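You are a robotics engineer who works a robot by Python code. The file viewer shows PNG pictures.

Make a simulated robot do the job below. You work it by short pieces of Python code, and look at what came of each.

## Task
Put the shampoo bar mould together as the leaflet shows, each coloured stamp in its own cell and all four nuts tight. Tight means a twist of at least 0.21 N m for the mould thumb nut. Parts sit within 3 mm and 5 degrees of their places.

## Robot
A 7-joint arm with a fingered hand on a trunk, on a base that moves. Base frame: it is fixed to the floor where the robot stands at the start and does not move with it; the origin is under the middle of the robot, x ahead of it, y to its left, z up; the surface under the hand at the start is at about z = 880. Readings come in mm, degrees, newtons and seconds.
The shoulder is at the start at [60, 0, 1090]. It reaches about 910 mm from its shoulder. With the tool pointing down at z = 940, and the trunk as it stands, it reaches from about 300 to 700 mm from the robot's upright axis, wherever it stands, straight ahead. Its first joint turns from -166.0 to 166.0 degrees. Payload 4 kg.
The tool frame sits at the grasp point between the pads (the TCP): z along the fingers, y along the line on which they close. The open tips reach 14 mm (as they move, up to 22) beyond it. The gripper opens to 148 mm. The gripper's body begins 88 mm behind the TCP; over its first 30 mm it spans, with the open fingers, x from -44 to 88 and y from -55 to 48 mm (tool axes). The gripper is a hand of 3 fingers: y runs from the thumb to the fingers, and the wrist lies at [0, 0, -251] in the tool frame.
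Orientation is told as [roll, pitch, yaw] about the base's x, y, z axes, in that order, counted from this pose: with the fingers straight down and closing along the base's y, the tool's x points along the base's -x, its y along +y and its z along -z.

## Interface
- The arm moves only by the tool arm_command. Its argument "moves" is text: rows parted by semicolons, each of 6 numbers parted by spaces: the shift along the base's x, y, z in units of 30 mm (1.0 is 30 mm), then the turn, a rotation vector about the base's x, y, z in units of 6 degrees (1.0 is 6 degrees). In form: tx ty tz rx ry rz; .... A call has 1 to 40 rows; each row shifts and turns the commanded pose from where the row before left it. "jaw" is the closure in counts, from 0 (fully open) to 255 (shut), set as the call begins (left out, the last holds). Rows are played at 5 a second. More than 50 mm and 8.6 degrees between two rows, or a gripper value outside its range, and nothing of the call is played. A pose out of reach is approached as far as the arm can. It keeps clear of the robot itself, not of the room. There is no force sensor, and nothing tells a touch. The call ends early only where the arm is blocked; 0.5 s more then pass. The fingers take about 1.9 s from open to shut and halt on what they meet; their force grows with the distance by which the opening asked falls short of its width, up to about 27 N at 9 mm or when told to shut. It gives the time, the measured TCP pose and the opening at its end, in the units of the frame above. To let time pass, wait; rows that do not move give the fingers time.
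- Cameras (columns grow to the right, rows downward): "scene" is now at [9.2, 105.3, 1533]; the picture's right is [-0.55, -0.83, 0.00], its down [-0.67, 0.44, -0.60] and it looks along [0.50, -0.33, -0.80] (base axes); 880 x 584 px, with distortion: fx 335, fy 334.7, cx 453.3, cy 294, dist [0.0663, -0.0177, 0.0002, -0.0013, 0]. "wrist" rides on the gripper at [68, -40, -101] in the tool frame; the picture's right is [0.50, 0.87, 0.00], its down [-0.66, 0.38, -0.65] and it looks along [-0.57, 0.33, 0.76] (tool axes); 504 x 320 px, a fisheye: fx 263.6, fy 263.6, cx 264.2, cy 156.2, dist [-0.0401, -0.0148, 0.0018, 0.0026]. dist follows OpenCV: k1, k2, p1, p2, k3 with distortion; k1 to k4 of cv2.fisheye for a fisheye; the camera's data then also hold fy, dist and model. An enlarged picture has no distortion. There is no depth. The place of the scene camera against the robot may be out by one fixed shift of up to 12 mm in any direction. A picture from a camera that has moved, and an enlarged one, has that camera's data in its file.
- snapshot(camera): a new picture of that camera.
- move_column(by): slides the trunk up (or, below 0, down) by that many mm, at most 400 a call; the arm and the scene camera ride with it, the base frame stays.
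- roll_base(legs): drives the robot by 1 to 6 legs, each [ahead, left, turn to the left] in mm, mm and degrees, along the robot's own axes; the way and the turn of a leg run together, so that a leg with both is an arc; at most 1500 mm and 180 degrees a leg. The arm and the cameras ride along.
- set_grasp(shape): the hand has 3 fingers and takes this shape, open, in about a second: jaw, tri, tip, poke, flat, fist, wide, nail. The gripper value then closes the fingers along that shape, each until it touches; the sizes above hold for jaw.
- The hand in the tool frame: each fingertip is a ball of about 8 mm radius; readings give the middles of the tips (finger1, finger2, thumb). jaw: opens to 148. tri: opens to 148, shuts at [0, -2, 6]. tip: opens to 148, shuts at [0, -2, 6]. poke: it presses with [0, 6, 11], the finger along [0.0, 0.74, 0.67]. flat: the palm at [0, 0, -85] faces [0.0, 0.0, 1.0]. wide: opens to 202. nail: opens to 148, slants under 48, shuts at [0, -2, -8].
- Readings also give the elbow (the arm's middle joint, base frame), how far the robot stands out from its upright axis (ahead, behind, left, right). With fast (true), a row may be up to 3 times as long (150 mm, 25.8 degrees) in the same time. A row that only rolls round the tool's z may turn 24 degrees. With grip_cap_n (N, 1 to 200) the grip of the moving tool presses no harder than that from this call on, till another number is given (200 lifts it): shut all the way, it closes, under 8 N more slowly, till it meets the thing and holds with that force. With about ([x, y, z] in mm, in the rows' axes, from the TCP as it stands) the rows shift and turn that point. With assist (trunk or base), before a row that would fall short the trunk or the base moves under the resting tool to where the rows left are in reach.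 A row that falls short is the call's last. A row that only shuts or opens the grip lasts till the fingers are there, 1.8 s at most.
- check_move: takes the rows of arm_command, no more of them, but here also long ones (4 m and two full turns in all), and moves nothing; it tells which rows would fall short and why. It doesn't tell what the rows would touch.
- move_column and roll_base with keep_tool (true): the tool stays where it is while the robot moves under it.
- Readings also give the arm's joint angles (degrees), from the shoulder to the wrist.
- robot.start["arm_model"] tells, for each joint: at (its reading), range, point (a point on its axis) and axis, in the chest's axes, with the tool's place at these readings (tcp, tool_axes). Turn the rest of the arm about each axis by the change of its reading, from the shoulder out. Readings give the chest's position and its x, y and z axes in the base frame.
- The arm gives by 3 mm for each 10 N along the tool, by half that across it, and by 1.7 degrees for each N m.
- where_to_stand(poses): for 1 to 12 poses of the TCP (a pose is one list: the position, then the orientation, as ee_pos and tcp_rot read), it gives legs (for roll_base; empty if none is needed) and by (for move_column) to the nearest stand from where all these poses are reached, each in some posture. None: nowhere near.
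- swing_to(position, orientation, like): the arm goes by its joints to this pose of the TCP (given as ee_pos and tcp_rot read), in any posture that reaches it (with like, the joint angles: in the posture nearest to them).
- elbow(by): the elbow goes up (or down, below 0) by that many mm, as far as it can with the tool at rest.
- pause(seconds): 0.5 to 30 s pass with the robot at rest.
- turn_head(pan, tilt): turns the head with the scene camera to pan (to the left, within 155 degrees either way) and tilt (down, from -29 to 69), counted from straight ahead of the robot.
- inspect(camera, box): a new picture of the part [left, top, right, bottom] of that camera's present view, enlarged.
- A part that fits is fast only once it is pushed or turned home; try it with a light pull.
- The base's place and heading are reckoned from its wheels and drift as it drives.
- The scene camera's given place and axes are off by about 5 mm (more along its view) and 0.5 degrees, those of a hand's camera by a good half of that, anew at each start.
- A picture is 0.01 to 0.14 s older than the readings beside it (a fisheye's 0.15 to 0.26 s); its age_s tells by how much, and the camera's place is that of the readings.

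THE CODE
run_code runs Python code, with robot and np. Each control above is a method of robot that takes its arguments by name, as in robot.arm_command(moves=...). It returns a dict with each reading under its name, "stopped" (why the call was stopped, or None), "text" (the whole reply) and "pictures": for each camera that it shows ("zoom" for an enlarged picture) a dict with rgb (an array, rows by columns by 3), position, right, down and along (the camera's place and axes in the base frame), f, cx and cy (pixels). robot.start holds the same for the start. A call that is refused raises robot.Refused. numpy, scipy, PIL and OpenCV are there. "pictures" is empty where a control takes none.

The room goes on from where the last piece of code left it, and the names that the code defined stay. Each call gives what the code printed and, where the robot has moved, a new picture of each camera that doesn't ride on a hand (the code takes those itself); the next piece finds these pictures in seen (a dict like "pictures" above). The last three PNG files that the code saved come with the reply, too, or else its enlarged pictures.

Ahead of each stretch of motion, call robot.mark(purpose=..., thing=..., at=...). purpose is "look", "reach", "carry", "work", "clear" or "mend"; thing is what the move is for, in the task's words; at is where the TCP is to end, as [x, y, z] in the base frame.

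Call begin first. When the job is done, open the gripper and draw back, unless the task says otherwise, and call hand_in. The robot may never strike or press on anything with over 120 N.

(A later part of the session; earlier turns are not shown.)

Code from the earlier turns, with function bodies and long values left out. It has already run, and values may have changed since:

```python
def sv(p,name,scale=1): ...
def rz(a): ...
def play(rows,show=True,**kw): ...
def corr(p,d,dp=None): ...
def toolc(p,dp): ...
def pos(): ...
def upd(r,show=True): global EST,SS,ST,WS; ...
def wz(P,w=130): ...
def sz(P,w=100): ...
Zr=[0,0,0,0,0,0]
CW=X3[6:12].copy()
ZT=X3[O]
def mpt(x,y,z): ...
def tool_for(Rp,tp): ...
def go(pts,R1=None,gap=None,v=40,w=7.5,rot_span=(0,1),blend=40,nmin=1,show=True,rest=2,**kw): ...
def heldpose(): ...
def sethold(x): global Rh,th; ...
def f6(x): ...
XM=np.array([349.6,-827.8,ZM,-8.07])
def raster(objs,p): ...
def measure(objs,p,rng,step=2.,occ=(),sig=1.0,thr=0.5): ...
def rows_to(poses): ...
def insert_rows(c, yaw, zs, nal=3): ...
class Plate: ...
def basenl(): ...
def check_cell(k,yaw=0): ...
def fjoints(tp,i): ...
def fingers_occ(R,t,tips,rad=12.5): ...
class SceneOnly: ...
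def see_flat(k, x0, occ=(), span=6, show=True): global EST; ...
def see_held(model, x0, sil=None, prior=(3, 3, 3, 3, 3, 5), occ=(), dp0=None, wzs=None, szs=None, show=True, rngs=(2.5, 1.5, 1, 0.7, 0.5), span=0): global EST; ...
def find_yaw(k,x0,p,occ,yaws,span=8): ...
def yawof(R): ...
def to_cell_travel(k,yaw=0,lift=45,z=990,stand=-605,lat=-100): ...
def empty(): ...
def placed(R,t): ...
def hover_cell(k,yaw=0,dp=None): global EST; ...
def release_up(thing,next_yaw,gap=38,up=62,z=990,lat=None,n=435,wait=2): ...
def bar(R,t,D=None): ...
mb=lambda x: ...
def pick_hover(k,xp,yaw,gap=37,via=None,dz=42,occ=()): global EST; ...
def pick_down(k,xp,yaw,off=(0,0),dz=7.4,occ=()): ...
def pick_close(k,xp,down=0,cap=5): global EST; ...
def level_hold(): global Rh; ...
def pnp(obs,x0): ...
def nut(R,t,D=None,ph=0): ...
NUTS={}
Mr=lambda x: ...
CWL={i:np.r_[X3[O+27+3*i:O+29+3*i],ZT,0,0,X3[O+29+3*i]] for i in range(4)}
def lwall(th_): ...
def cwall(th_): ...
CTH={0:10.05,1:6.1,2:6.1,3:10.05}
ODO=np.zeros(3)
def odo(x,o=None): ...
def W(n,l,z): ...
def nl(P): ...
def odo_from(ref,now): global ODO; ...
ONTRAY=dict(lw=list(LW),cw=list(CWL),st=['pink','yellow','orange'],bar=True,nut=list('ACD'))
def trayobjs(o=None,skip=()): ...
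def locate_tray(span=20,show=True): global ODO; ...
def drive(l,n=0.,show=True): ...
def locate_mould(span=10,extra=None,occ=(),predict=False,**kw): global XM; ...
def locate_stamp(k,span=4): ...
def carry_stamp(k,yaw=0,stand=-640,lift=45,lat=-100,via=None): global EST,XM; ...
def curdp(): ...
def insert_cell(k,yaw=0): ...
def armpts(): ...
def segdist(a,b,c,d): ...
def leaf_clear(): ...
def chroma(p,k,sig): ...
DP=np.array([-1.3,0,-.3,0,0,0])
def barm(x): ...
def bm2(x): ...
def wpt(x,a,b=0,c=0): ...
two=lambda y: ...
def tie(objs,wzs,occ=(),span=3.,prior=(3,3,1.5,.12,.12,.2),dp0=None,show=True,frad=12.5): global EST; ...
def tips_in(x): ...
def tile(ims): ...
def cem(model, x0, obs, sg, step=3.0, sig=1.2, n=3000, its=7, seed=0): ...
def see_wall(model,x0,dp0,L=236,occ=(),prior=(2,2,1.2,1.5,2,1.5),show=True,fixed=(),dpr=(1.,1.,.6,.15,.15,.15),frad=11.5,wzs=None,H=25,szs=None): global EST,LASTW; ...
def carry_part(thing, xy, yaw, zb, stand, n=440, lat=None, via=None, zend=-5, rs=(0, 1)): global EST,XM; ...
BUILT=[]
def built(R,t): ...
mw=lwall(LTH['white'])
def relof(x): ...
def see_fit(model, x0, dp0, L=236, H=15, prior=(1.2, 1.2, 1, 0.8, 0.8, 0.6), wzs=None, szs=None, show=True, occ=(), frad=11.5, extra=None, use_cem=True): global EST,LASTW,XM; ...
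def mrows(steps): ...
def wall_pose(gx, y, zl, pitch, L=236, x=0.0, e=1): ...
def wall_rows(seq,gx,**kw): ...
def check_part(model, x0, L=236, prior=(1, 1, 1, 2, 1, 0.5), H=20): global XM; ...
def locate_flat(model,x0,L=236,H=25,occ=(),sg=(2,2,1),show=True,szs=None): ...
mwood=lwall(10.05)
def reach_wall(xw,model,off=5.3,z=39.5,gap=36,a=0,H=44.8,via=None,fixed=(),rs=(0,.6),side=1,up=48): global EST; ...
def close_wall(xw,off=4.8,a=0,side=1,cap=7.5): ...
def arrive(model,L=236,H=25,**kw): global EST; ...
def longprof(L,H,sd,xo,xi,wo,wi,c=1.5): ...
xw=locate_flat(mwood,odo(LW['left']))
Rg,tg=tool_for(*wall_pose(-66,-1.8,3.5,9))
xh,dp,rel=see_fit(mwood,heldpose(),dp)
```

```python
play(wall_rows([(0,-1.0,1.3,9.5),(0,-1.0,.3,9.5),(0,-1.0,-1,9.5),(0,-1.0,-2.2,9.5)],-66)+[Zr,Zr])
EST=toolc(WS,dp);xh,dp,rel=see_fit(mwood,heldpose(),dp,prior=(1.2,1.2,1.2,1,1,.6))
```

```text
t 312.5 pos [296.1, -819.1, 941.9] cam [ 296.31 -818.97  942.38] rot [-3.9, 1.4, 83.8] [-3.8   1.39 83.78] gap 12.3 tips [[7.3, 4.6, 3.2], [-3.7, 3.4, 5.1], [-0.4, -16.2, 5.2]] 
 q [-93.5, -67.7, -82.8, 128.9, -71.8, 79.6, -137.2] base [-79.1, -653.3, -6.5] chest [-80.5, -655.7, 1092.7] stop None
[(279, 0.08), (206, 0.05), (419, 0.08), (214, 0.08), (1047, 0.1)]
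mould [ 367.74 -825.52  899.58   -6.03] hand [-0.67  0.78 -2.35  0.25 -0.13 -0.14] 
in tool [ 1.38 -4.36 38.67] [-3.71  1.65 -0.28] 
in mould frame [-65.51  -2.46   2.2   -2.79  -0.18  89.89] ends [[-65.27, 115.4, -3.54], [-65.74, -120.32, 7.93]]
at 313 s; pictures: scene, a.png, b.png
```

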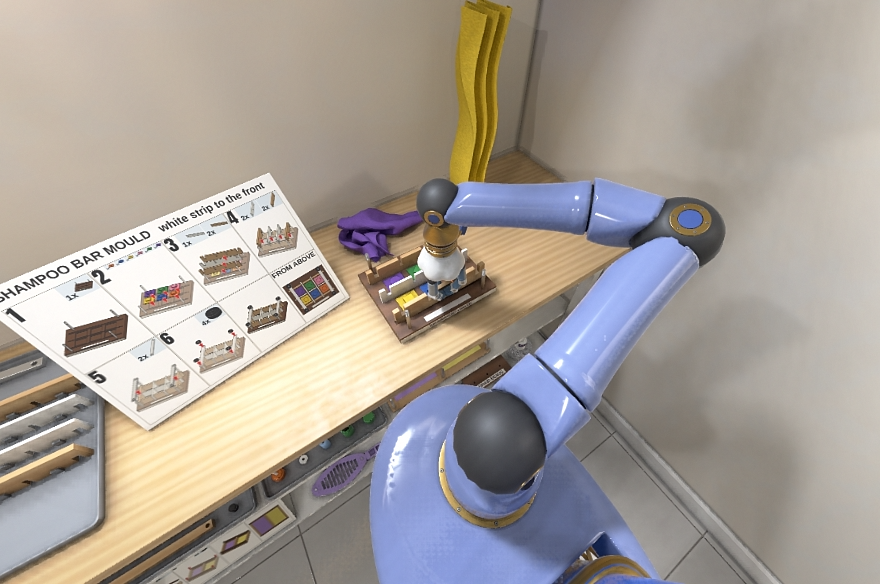

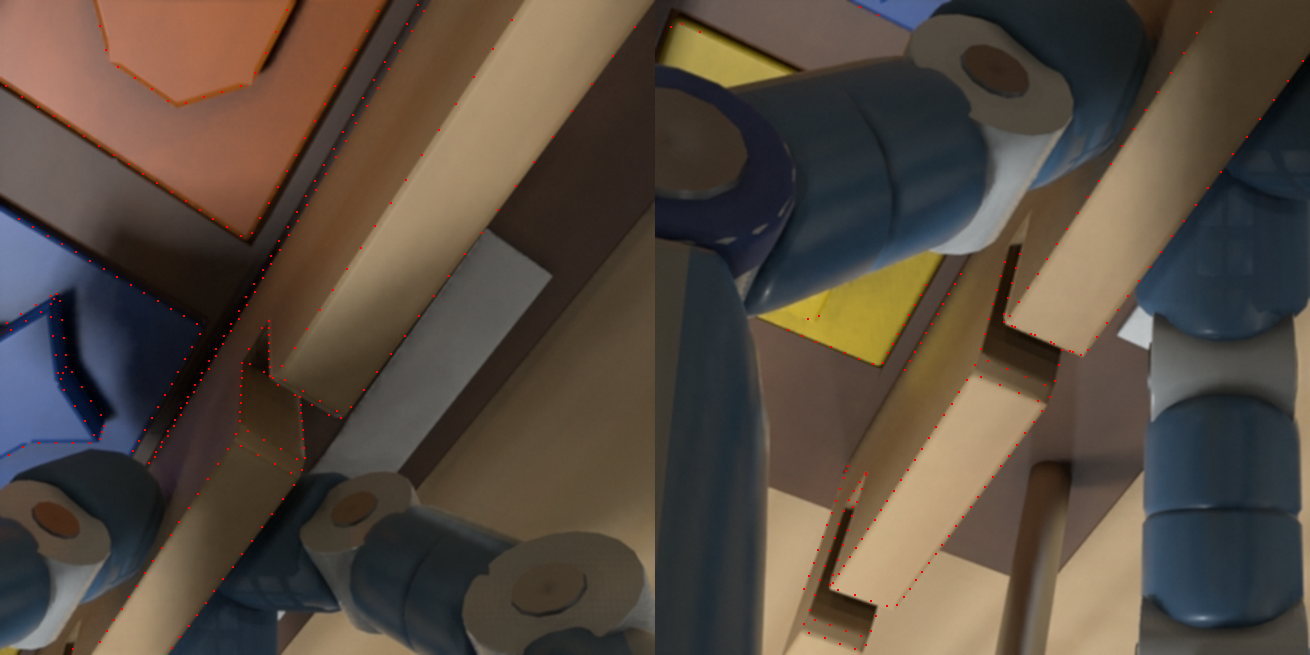

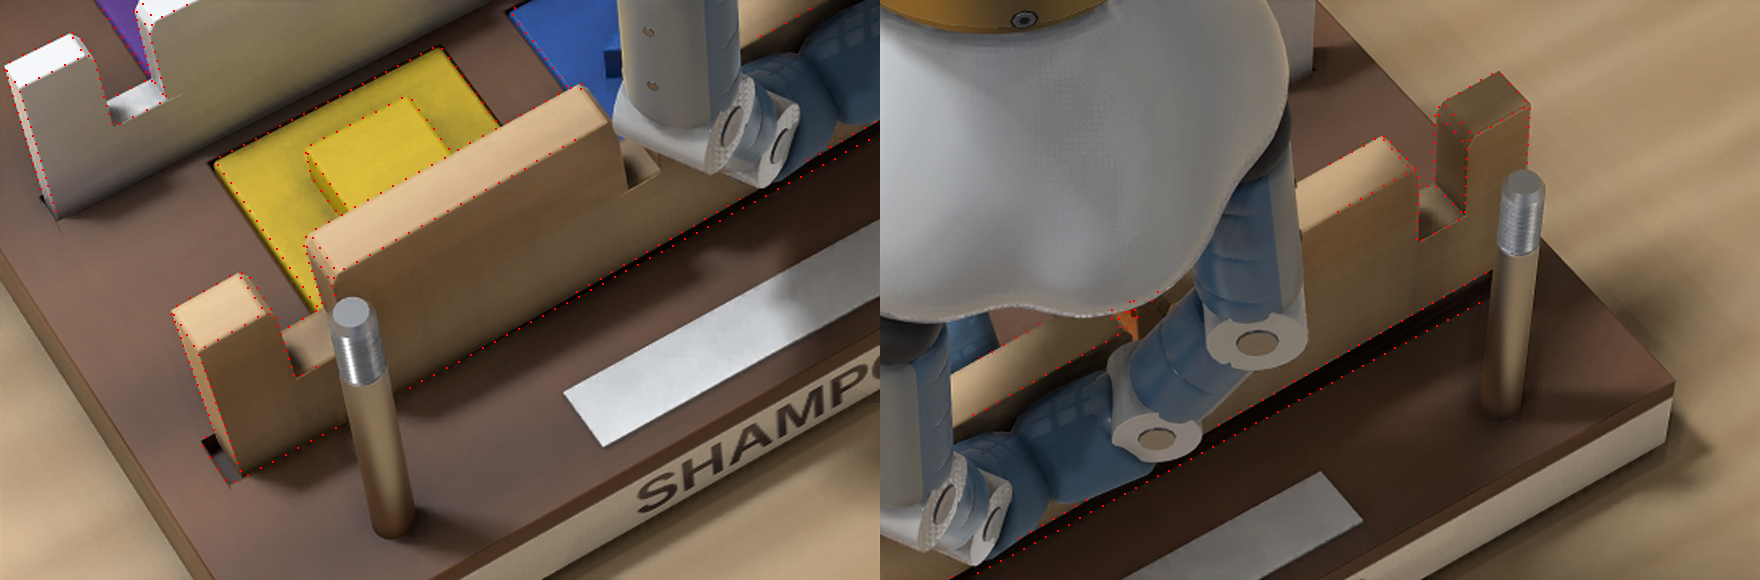

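```python
play(wall_rows([(.3,-1,-3.7,10),(.3,.6,-4.0,8),(.3,.8,-4.3,6),(.3,.8,-4.5,4),(.3,.5,-4.7,2.4),(.3,.3,-5,1),(.3,.1,-5.2,0)],-66)+[Zr,Zr])
EST=toolc(WS,dp);xh,dp,rel=see_fit(mwood,heldpose(),dp,prior=(1.2,1.2,1.5,1,1,.6))
```

```text
t 314.4 pos [298.9, -817.6, 935.3] cam [ 296.82 -817.39  934.88] rot [-3.6, -1.2, 83.8] [-3.62 -1.3  83.7 ] gap 12.2 tips [[7.3, 4.6, 3.2], [-3.7, 3.4, 5.1], [-0.4, -16.2, 5.2]] 
 q [-92.6, -66.4, -84.7, 128.3, -69.6, 75.9, -139.7] base [-79.1, -653.3, -6.5] chest [-79.9, -656.7, 1092.0] stop None
[(231, 0.06), (189, 0.04), (358, 0.07), (140, 0.12), (947, 0.1)]
mould [ 367.57 -825.46  899.65   -6.12] hand [-0.88  0.7  -1.16  0.24 -0.27 -0.15] 
in tool [ 1.88 -4.25 38.37] [-4.06  2.05 -0.38] 
in mould frame [-65.33   0.2   -3.97  -0.5    0.2   89.99] ends [[-65.33, 118.2, -5.0], [-65.34, -117.79, -2.94]]
at 314 s; pictures: scene, a.png, b.png
```

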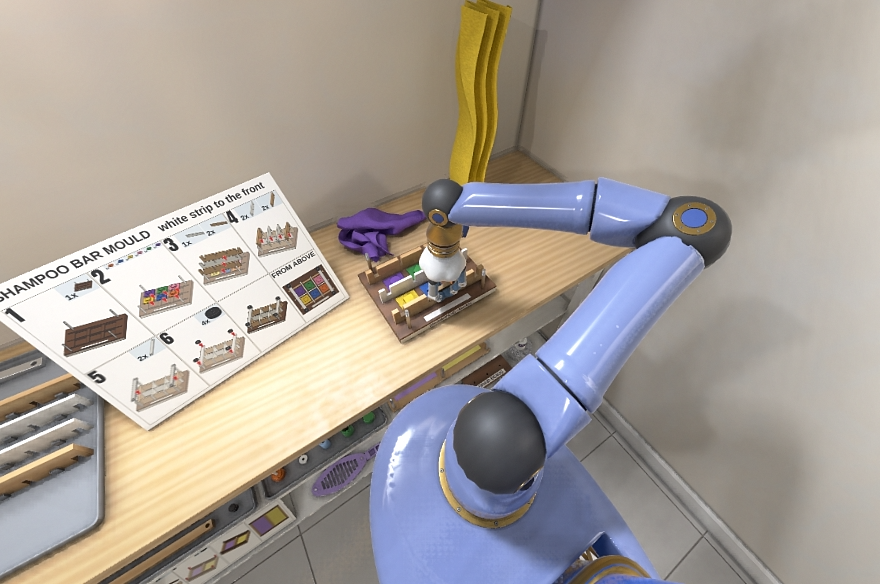

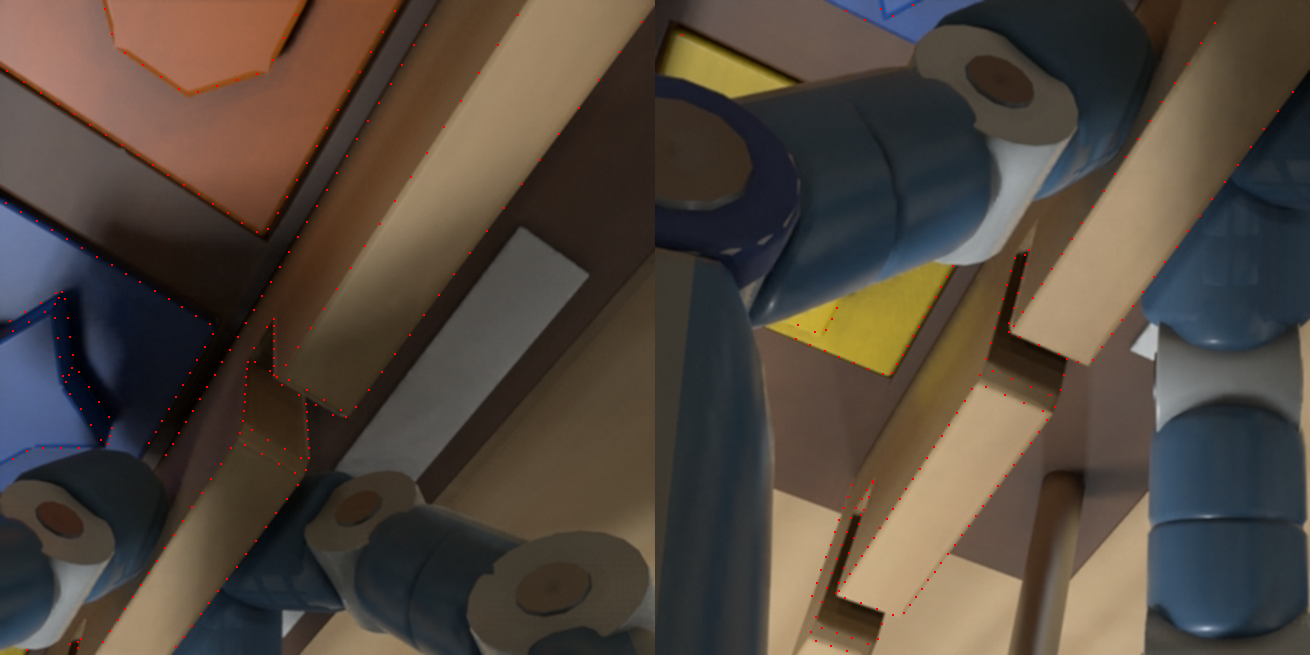

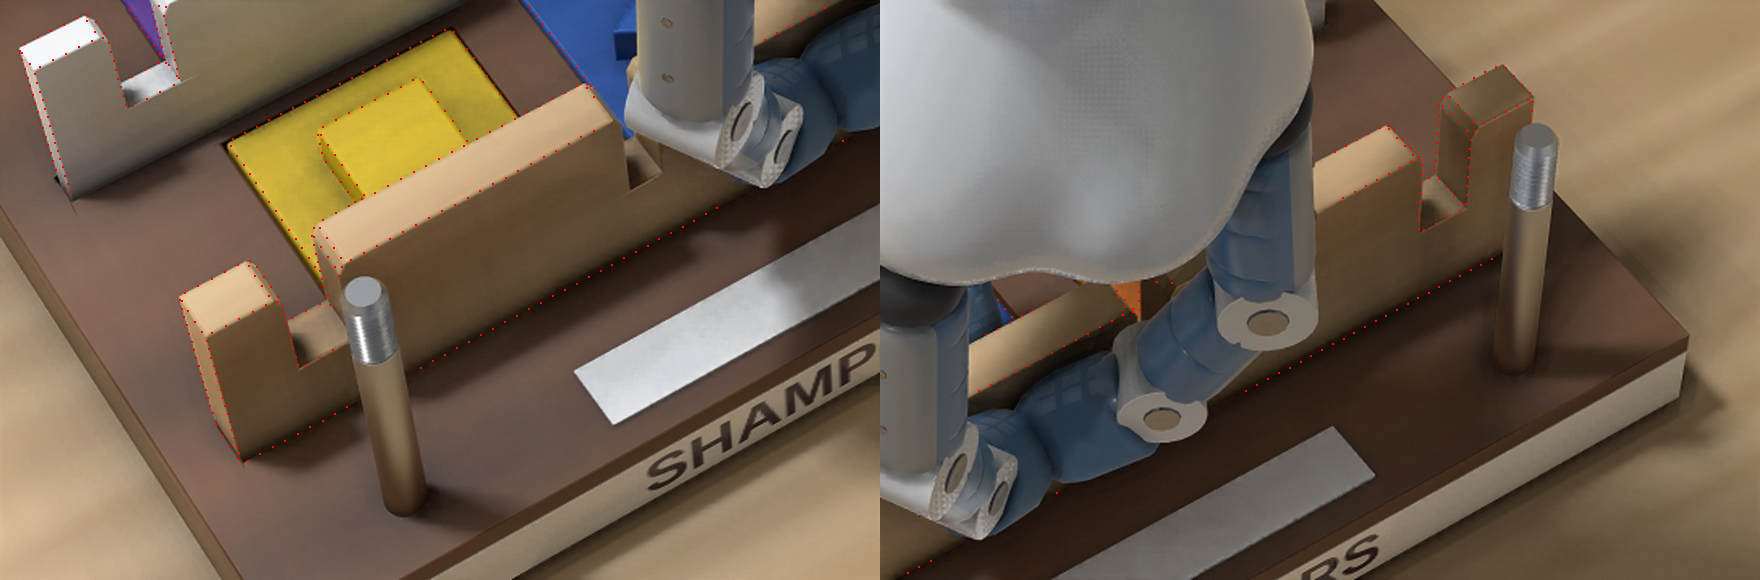

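```python
play(wall_rows([(.2,.2,-5.2,.6),(.1,.1,-5.5,-.3)],-66))
release_up('wooden long wall',CWL[0][5]+ODO[2],gap=32,up=50,z=1000,lat=-100,wait=3)
FREEG=[]
r_=check_part(mwood,[-65.6,0,-4.5,0,0,90]);BUILT.append((mwood,r_))
```

```text
t 315.0 pos [296.9, -818.8, 934.0] cam [ 298.09 -817.85  933.13] rot [-3.9, -1.7, 83.8] [-4.   -1.75 83.7 ] gap 12.2 tips [[7.3, 4.6, 3.2], [-3.7, 3.4, 5.1], [-0.4, -16.2, 5.2]] 
 q [-92.0, -66.8, -84.7, 128.4, -69.7, 75.6, -140.0] base [-79.1, -653.3, -6.5] chest [-79.9, -656.4, 1092.1] stop None
t 318.1 pos [343.7, -804.5, 998.7] cam [ 342.28 -803.66  999.89] rot [-0.1, -0.3, 81.9] [-0.04 -0.35 81.99] gap 32.7 tips [[19.9, 12.8, 4.7], [-20.9, 12.3, 6.1], [0.0, -23.8, 6.4]] 
 q [-103.0, -60.0, -82.7, 114.0, -59.6, 83.9, -140.9] base [-79.1, -653.3, -6.5] chest [-79.7, -656.5, 1092.0] stop None
[(423, 0.08), (319, 0.09), (1234, 0.11)]
rel [-65.09   0.42  -4.39   0.02  -0.74  90.03] sd [0.27 0.14 0.31 0.09 0.2  0.06] mould [ 367.5  -825.41  899.72   -6.09]
at 318 s; pictures: scene, b.png
```

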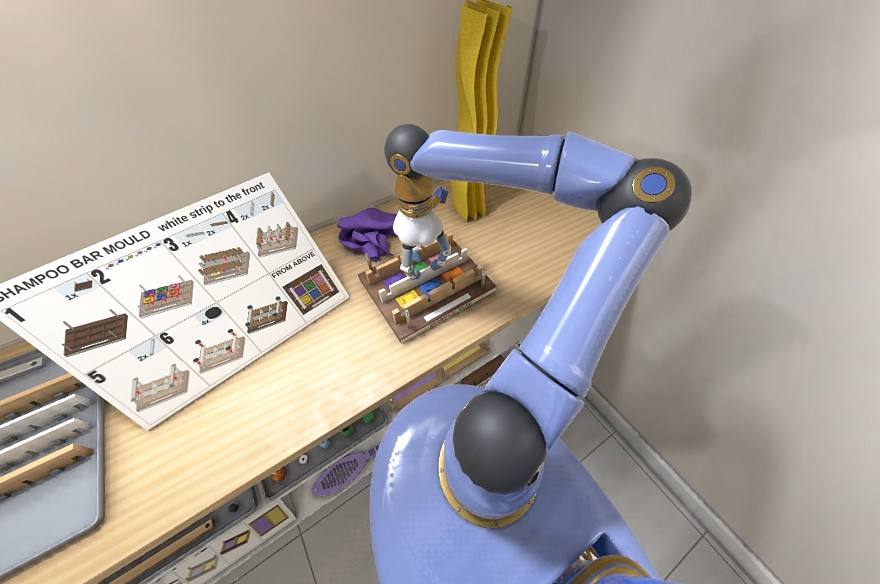

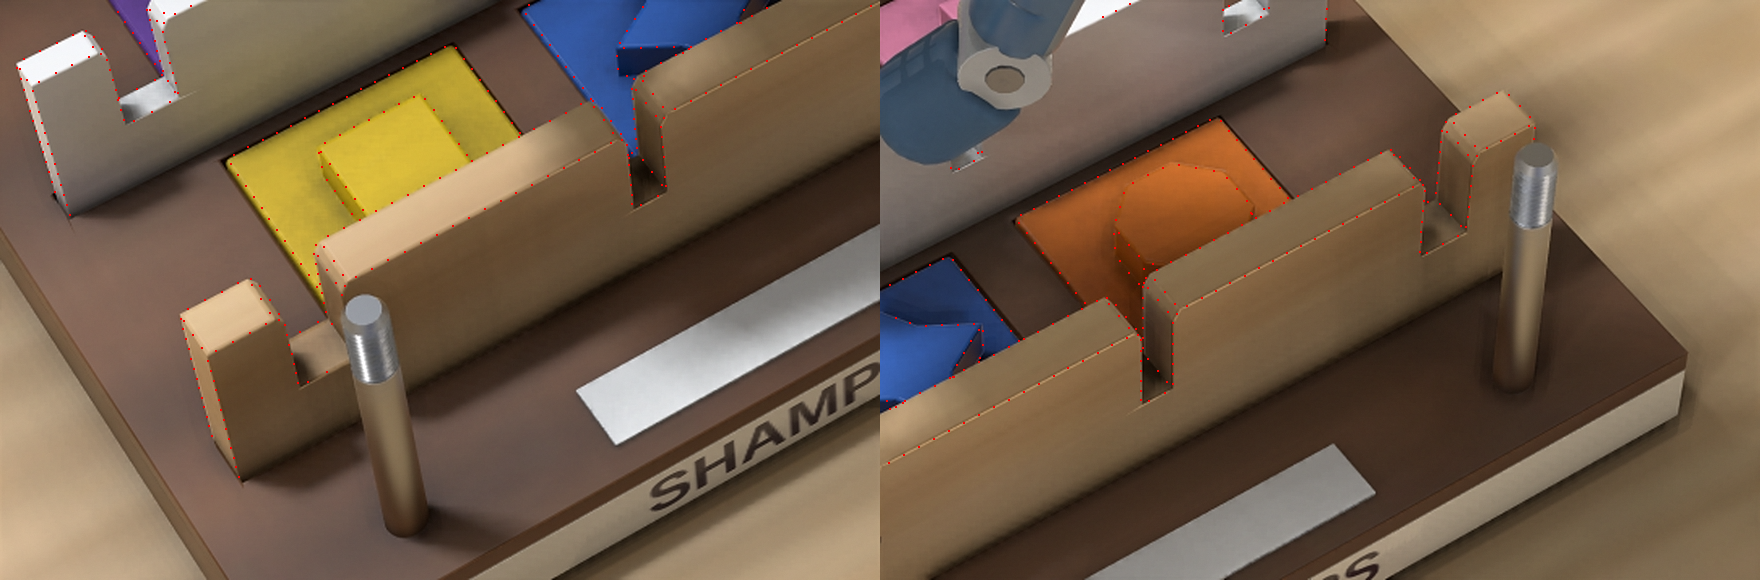

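```python
BUILT=[(mw,np.array([.2,-.15,-4.5,0,0,90.05])),(mwood,np.array([65.55,.27,-4.5,0,0,90])),(mwood,np.array([-65.45,.35,-4.5,0,0,90.02]))]
def arrive(model,L=236,H=25,span=18,**kw):
    global EST
    locate_mould(span=span,predict=True,occ=model(heldpose())+[Plate()],pockets=[],grooves=FREEG,extra=built)
    EST=toolc(WS,DP);return see_wall(model,heldpose(),DP,L=L,H=H,prior=(1.5,1.5,1,1.5,1.5,1),**kw)
robot.mark(purpose='reach',thing='wooden cross wall',at=list(map(float,wpt(odo(CWL[0]),32,0,39))))
drive(120);locate_tray(span=24)
xw=odo(CWL[0]);sv(sz(wpt(xw,45,0,15),45),'a.png');xw=locate_flat(cwall(CTH[0]),xw,L=160,H=20)
```

```text
t 322.9 pos [427.4, -22.4, 999.9] cam [427.74 -21.89 999.59] rot [-0.1, -0.3, 81.8] [-0.16 -0.16 81.75] gap 32.7 tips [[19.9, 12.8, 4.7], [-20.9, 12.3, 6.1], [0.0, -23.8, 6.4]] 
 q [-102.9, -60.0, -82.6, 114.1, -59.6, 83.9, -140.8] base [4.7, 127.7, -6.3] chest [5.6, 127.1, 1093.9] stop None
drift [-10.7   -6.13   2.07] robot at [  1.76 134.22] heading -0.07334166069738801
[(263, 0.11), (254, 0.1)]
fit [448.53 -79.51  81.96] sd [0.03 0.04 0.04]
shift [-0.35  0.08  0.09]
at 323 s; pictures: scene, c.png, a.png, b.png
```

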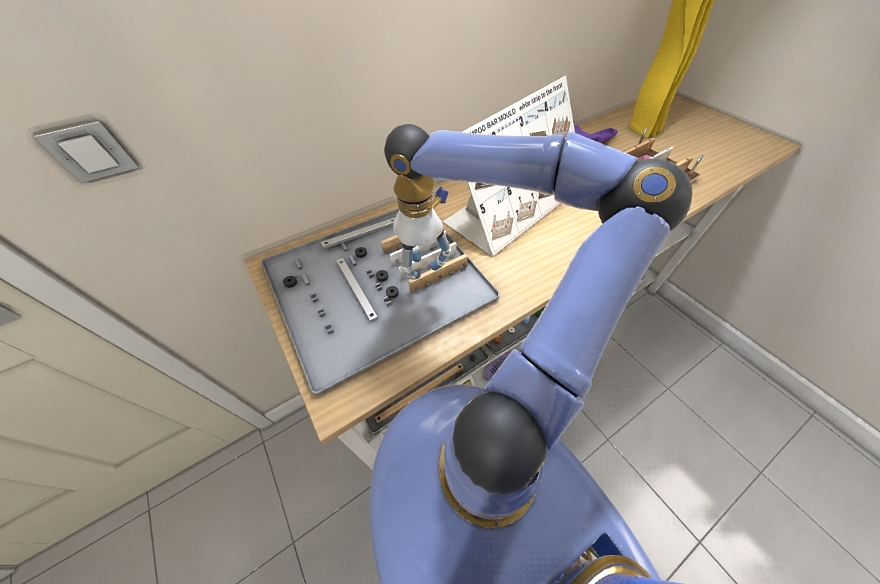

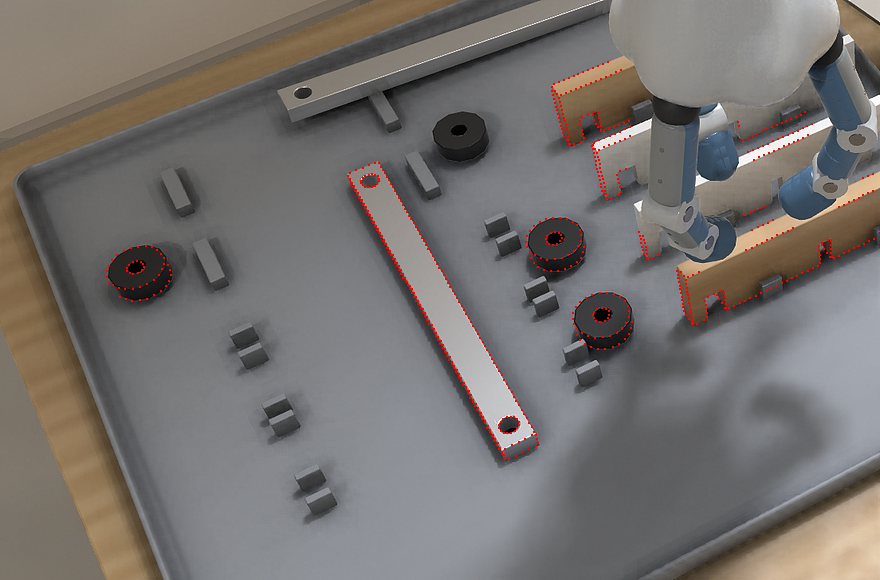

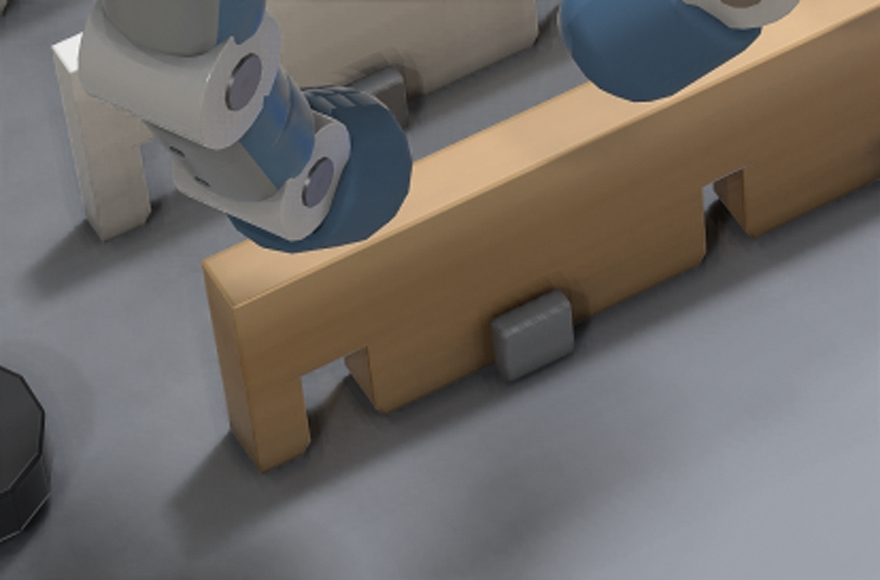

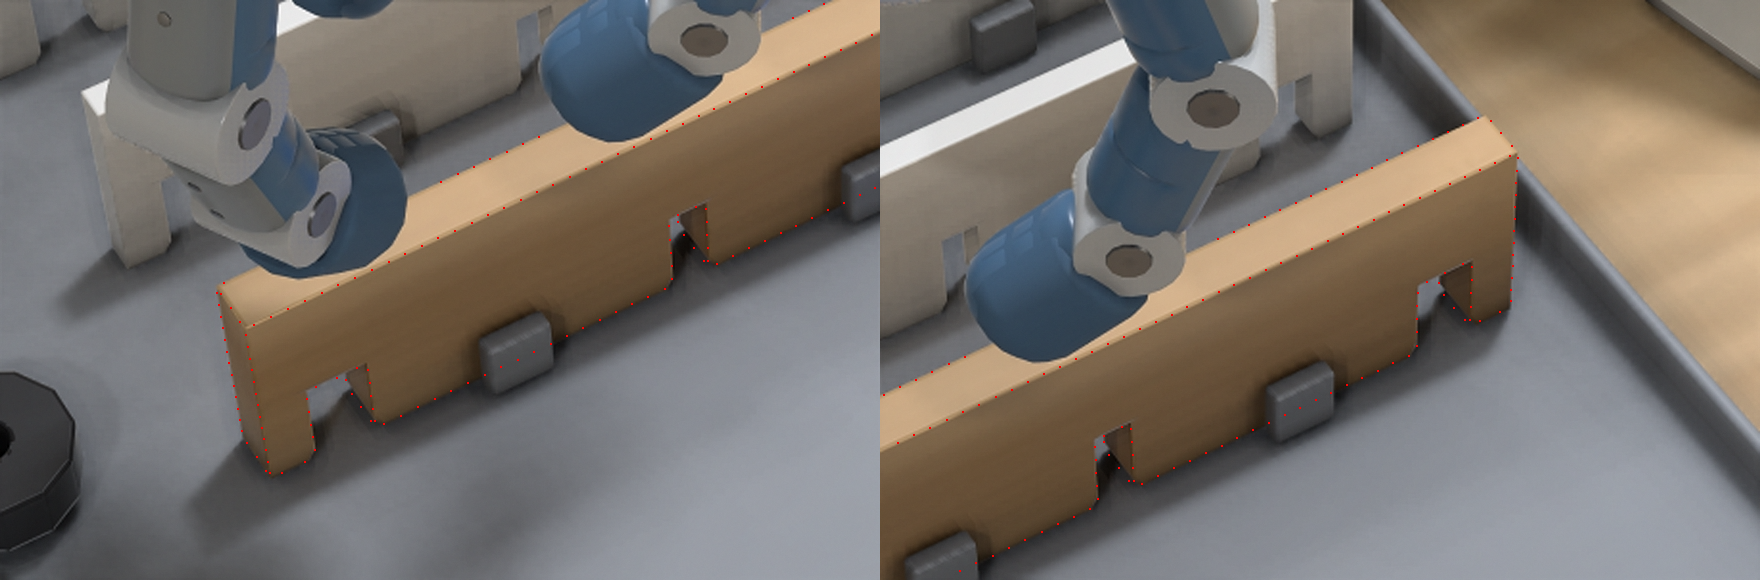

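```python
def crossprof(L,H,sd,xo,wo,wi,c=1.5):
    P=[[-L/2,0]]
    for m_,w in ((-xo,wo),(0,wi),(xo,wo)): P+=[[m_-w/2-c,0],[m_-w/2,c],[m_-w/2,sd],[m_+w/2,sd],[m_+w/2,c],[m_+w/2+c,0]]
    return P+[[L/2,0],[L/2,H],[-L/2,H]]
cwood=cwall(10.05);cwhite=cwall(6.1)
dp=reach_wall(xw,cwood,off=5.2,z=38.8,gap=32,a=32,H=30,up=40,fixed=trayobjs(skip=[('cw',0)]))
```

```text
t 324.5 pos [451.3, -49.9, 921.3] cam [450.33 -50.36 920.18] rot [-0.1, -0.4, 81.8] [-0.08 -0.2  81.82] gap 32.7 tips [[19.9, 12.8, 4.7], [-20.9, 12.3, 6.1], [0.0, -23.8, 6.4]] 
 q [-106.6, -66.1, -93.8, 112.4, -68.8, 77.5, -142.3] base [4.7, 127.4, -6.3] chest [5.0, 126.6, 1092.8] stop None
[(179, 0.05), (222, 0.09)]
hand [-2.17  1.53  1.43  0.24  0.01 -0.07] sd [0.07 0.16 0.23]
tool in wall [30.33  4.67 39.24] [[10.5, 17.5, 34.4], [51.3, 16.9, 33.3], [30.3, -19.1, 32.9]] -0.20292246852292806
at 325 s; pictures: scene, a.png
```

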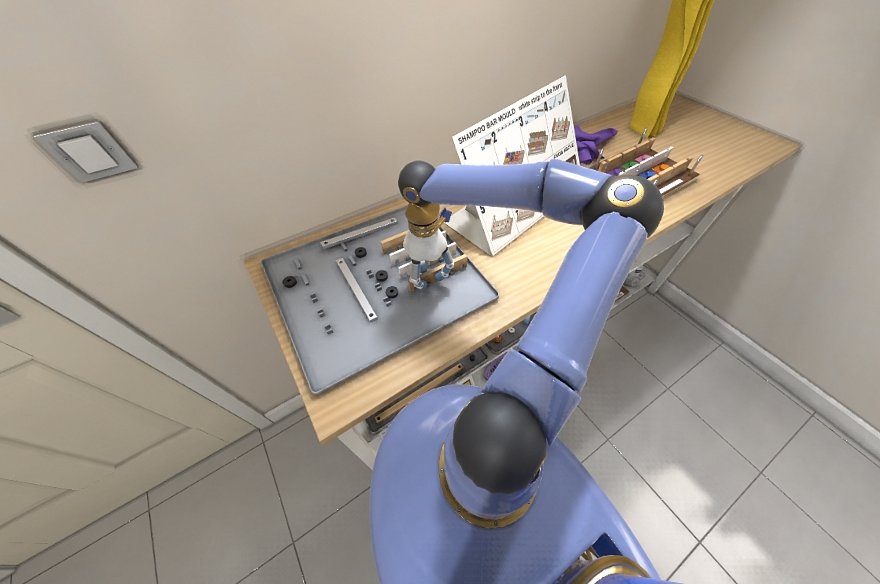

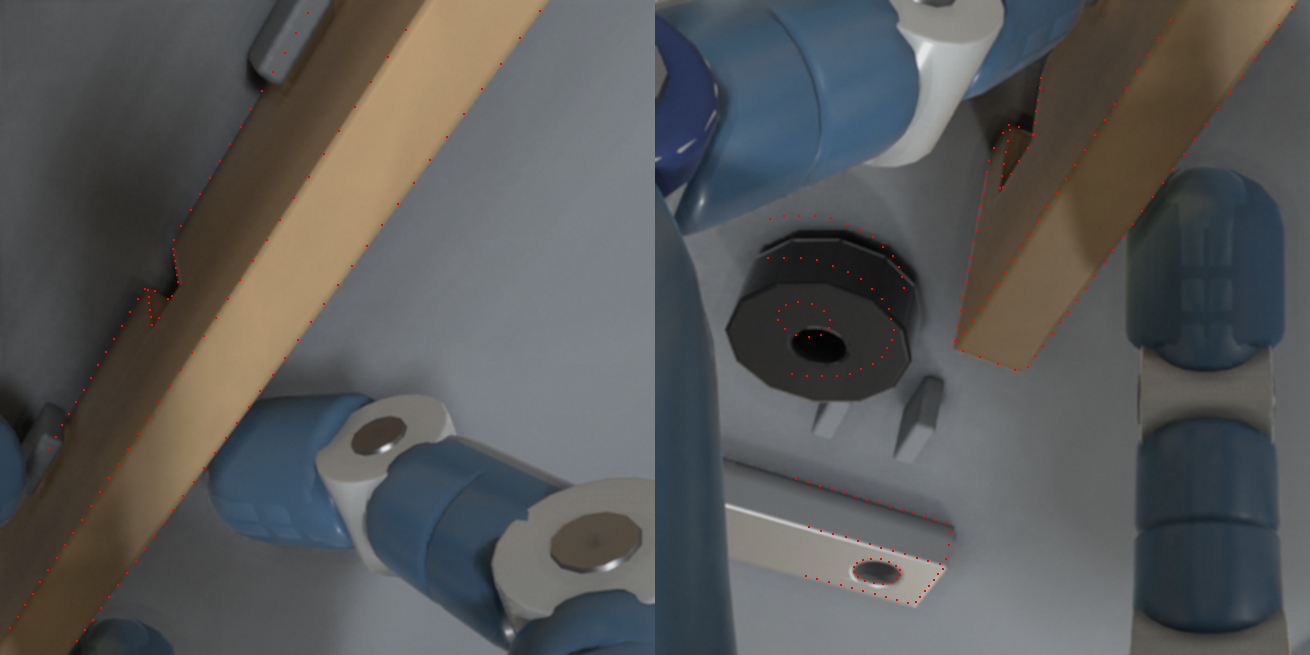

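```python
WZ_nutD=corr(wz(odo(np.r_[NUTS['D'][:2],ZT+7]),90),CW,dp);SZ_nutD=sz(odo(np.r_[NUTS['D'][:2],ZT+7]),30);ODO_nutD=ODO.copy()
def cw_wzs(x,a=32): return [(wpt(x,a-38,0,22),160),(wpt(x,a+35,0,25),120)]
def lift_cw(xw,model,thing,k,off,a=32,cap=15):
    global EST
    close_wall(xw,off=off,a=a);EST=toolc(WS,dp);sethold(xw);print(tips_in(xw))
    ONTRAY['cw'].remove(k);robot.mark(purpose='carry',thing=thing,at=list(map(float,pos()+[0,0,50])))
    play([Zr]+[[0,0,d,0,0,0] for d in (2,5,9,13,13,8)]+[Zr,Zr],jaw=255,grip_cap_n=cap)
    EST=toolc(WS,DP);x=heldpose();return see_wall(model,x,DP,L=160,H=20,prior=(2.5,2.5,1.5,3,3,1.5),wzs=cw_wzs(x))
xh,dp=lift_cw(xw,cwood,'wooden cross wall',0,5.0)
```

```text
t 326.0 pos [449.2, -47.2, 921.1] cam [448.77 -47.51 919.64] rot [-0.1, -0.4, 81.8] [-0.13 -0.28 81.78] gap 9.9 tips [[7.9, 5.8, 7.5], [-9.7, 6.2, 5.9], [-0.1, -18.2, 7.3]] 
 q [-106.7, -66.0, -93.8, 112.5, -68.8, 77.5, -142.1] base [4.7, 127.4, -6.3] chest [5.0, 126.6, 1092.8] stop None
[[25.1, 12.4, 31.1], [42.7, 12.8, 32.9], [33.0, -11.6, 31.4]]
t 327.9 pos [449.8, -47.3, 971.2] cam [449.53 -47.5  970.79] rot [-0.1, -0.4, 81.8] [-0.04 -0.35 81.87] gap 10.0 tips [[3.9, 4.6, 4.5], [-6.1, 4.5, 3.9], [-0.5, -15.6, 5.3]] 
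 q [-105.4, -63.1, -88.0, 110.0, -63.8, 82.4, -144.0] base [4.7, 127.4, -6.3] chest [4.6, 126.6, 1093.7] stop None
[(192, 0.03), (120, 0.05), (184, 0.07), (181, 0.07)]
part [447.13 -78.52 933.17   2.45   3.05  81.72] 
hand [-2.09  0.87 -0.14  0.03  0.18 -0.12] in tool [31.83 -4.35 37.27] [-3.23 -1.63  0.05] 
tips in part [[28.8, 10.8, 31.4], [38.8, 10.7, 31.7], [33.2, -9.4, 31.6]]
at 328 s; pictures: scene, a.png, b.png
```

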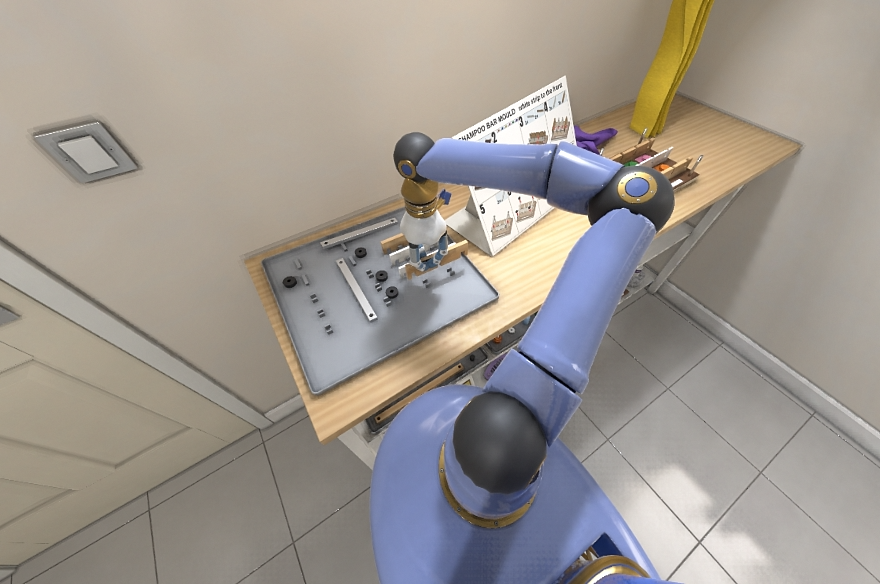

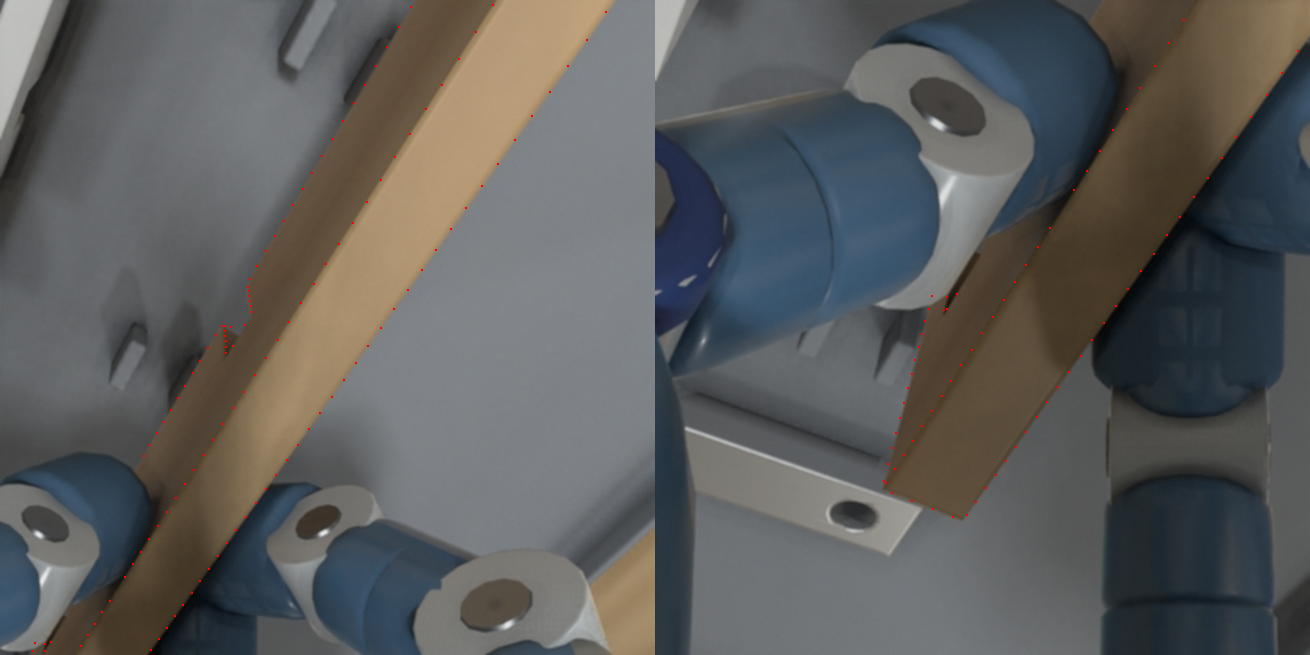

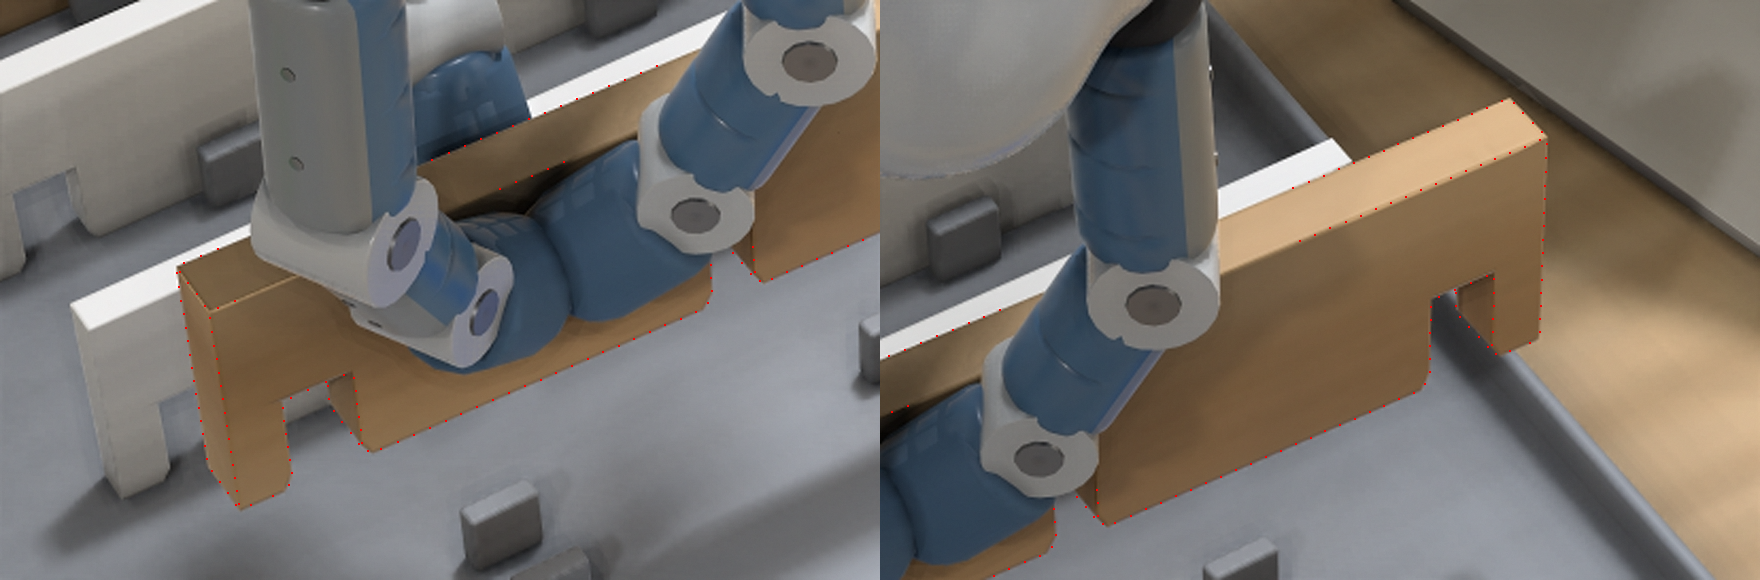

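```python
carry_part('wooden cross wall',(0,-98),0,980,-725,n=400,zend=0)
x=heldpose();xh,dp=arrive(cwood,L=160,H=20,span=24,wzs=cw_wzs(x))
```

```text
10.0 [[3.9, 4.6, 4.5], [-6.1, 4.5, 3.9], [-0.5, -15.6, 5.3]] [-101.7, -42.0, -94.0, 110.6, -46.8, 75.4, -67.1]
t 337.0 pos [338.3, -906.3, 1016.0] cam [ 338.6  -905.92 1016.23] rot [-3.2, 2.0, -4.1] [-3.25  2.06 -4.11] gap 10.0 tips [[3.9, 4.6, 4.5], [-6.1, 4.5, 3.9], [-0.5, -15.6, 5.3]] 
 q [-101.6, -42.1, -94.0, 110.7, -46.9, 75.3, -67.1] base [-85.2, -739.2, -4.8] chest [-82.2, -740.0, 1092.5] stop None
mould [ 366.45 -820.14  899.55   -6.27] drift [-6.13 -8.79  1.89] robot at [   5.99 -735.13]
[(195, 0.06), (115, 0.05), (101, 0.05), (246, 0.08)]
part [ 304.82 -909.14  979.84    0.04    0.09   -4.23] 
hand [-1.05  0.65  0.12  0.14 -0.01 -0.07] in tool [31.02 -4.18 37.93] [-3.14 -1.97  0.1 ] 
tips in part [[28.2, 10.6, 31.9], [38.2, 10.6, 32.2], [32.6, -9.6, 32.1]]
at 337 s; pictures: scene, c.png, a.png, b.png
```

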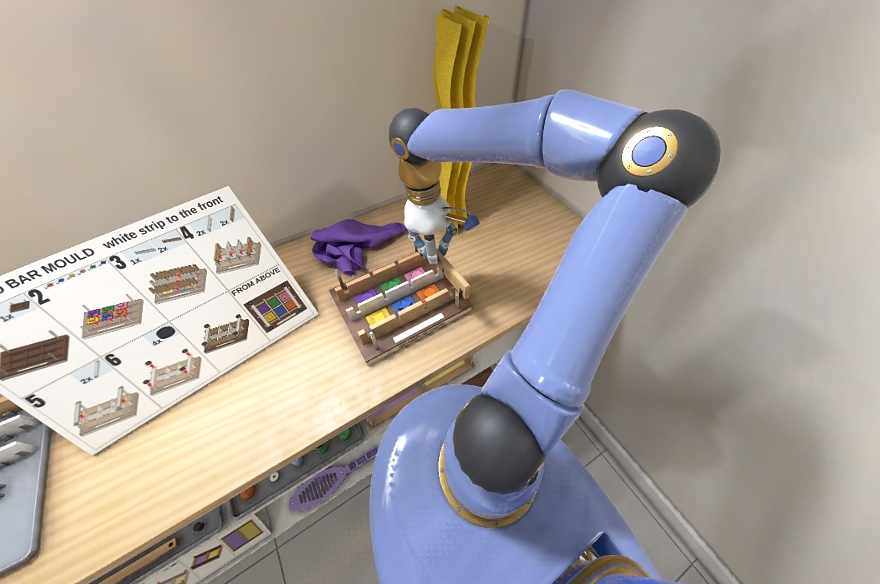

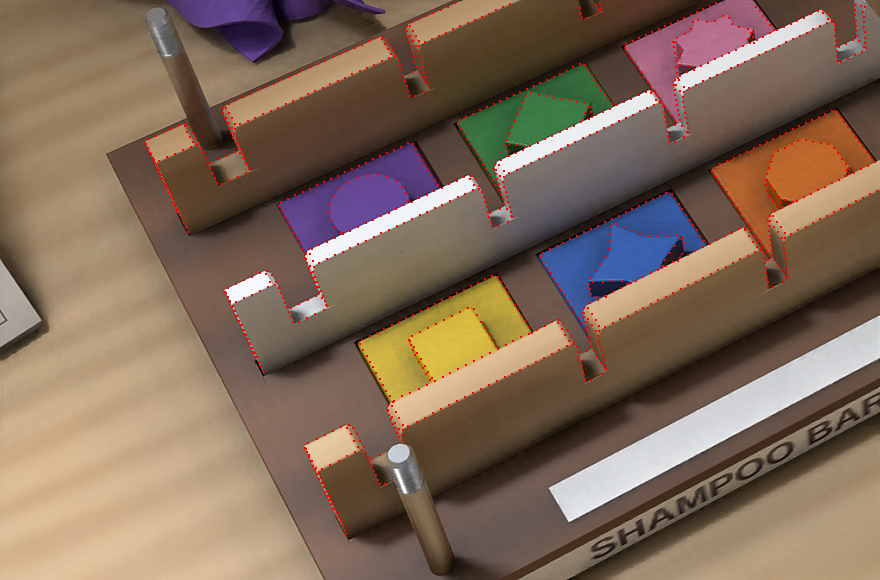

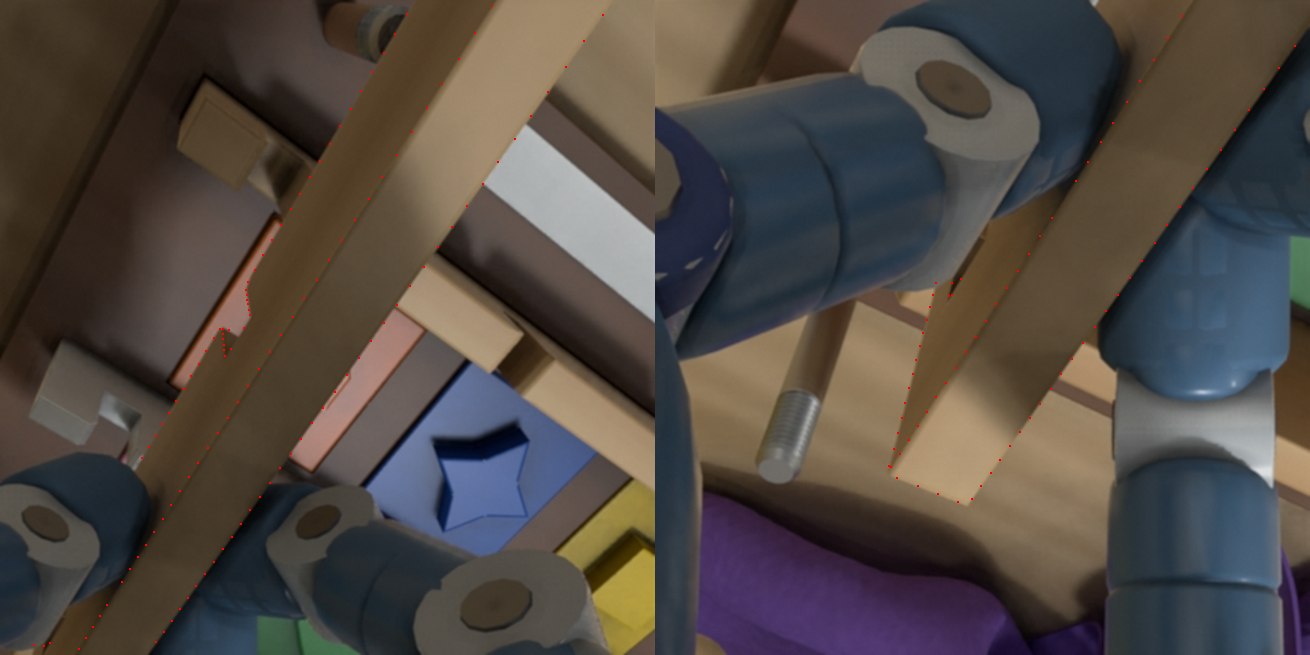

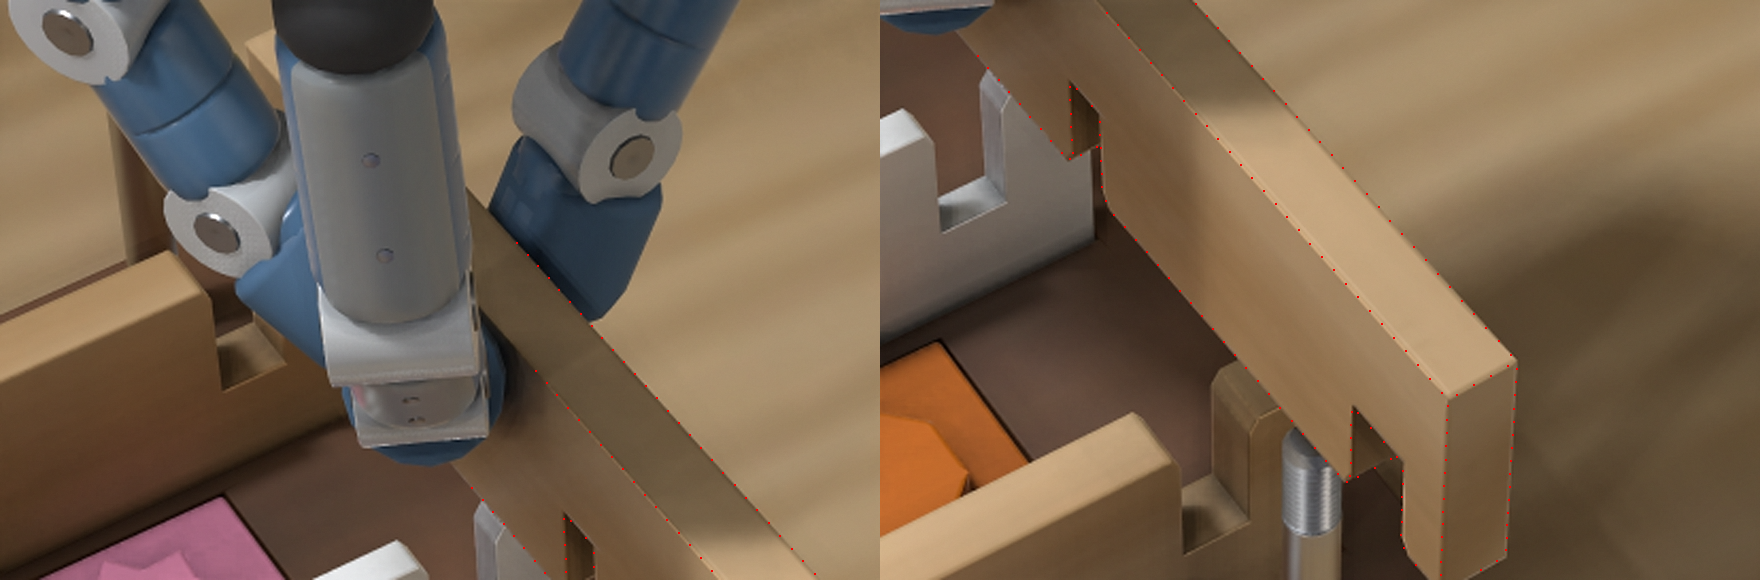

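```python
def cw_fit(model,**kw):
    global EST
    EST=toolc(WS,dp);x=heldpose()
    return see_fit(model,x,dp,L=160,H=15,wzs=[(wpt(x,-8,0,10),165),(wpt(x,66,0,12),120)],szs=[(wpt(x,-45,0,8),62),(wpt(x,15,0,8),62)],**kw)
Rg,tg=tool_for(rz(XM[3]),mpt(0,-98,44))
go([tg+[0,0,35],tg],Rg,v=20,w=3,rot_span=(0,.6),blend=12)
xh,dp,rel=cw_fit(cwood)
```

```text
t 338.9 pos [390.0, -914.3, 979.3] cam [ 388.43 -914.02  979.85] rot [-3.3, 1.9, -6.1] [-3.23  1.88 -6.15] gap 10.0 tips [[3.9, 4.6, 4.5], [-6.1, 4.5, 3.9], [-0.5, -15.6, 5.3]] 
 q [-113.4, -48.1, -103.9, 102.6, -52.0, 74.5, -64.3] base [-85.2, -739.0, -4.8] chest [-82.1, -739.5, 1092.5] stop None
[(435, 0.1), (96, 0.05), (430, 0.09), (376, 0.07), (1706, 0.11)]
mould [ 366.38 -820.08  899.8    -6.3 ] hand [-0.4  -0.71 -0.61  0.1   0.07 -0.04] 
in tool [30.66 -4.12 38.15] [-3.08 -2.08  0.15] 
in mould frame [ -0.01 -97.96  42.65  -0.06  -0.12   0.02] ends [[79.99, -97.93, 42.82], [-80.01, -97.98, 42.48]]
at 339 s; pictures: scene, a.png, b.png
```

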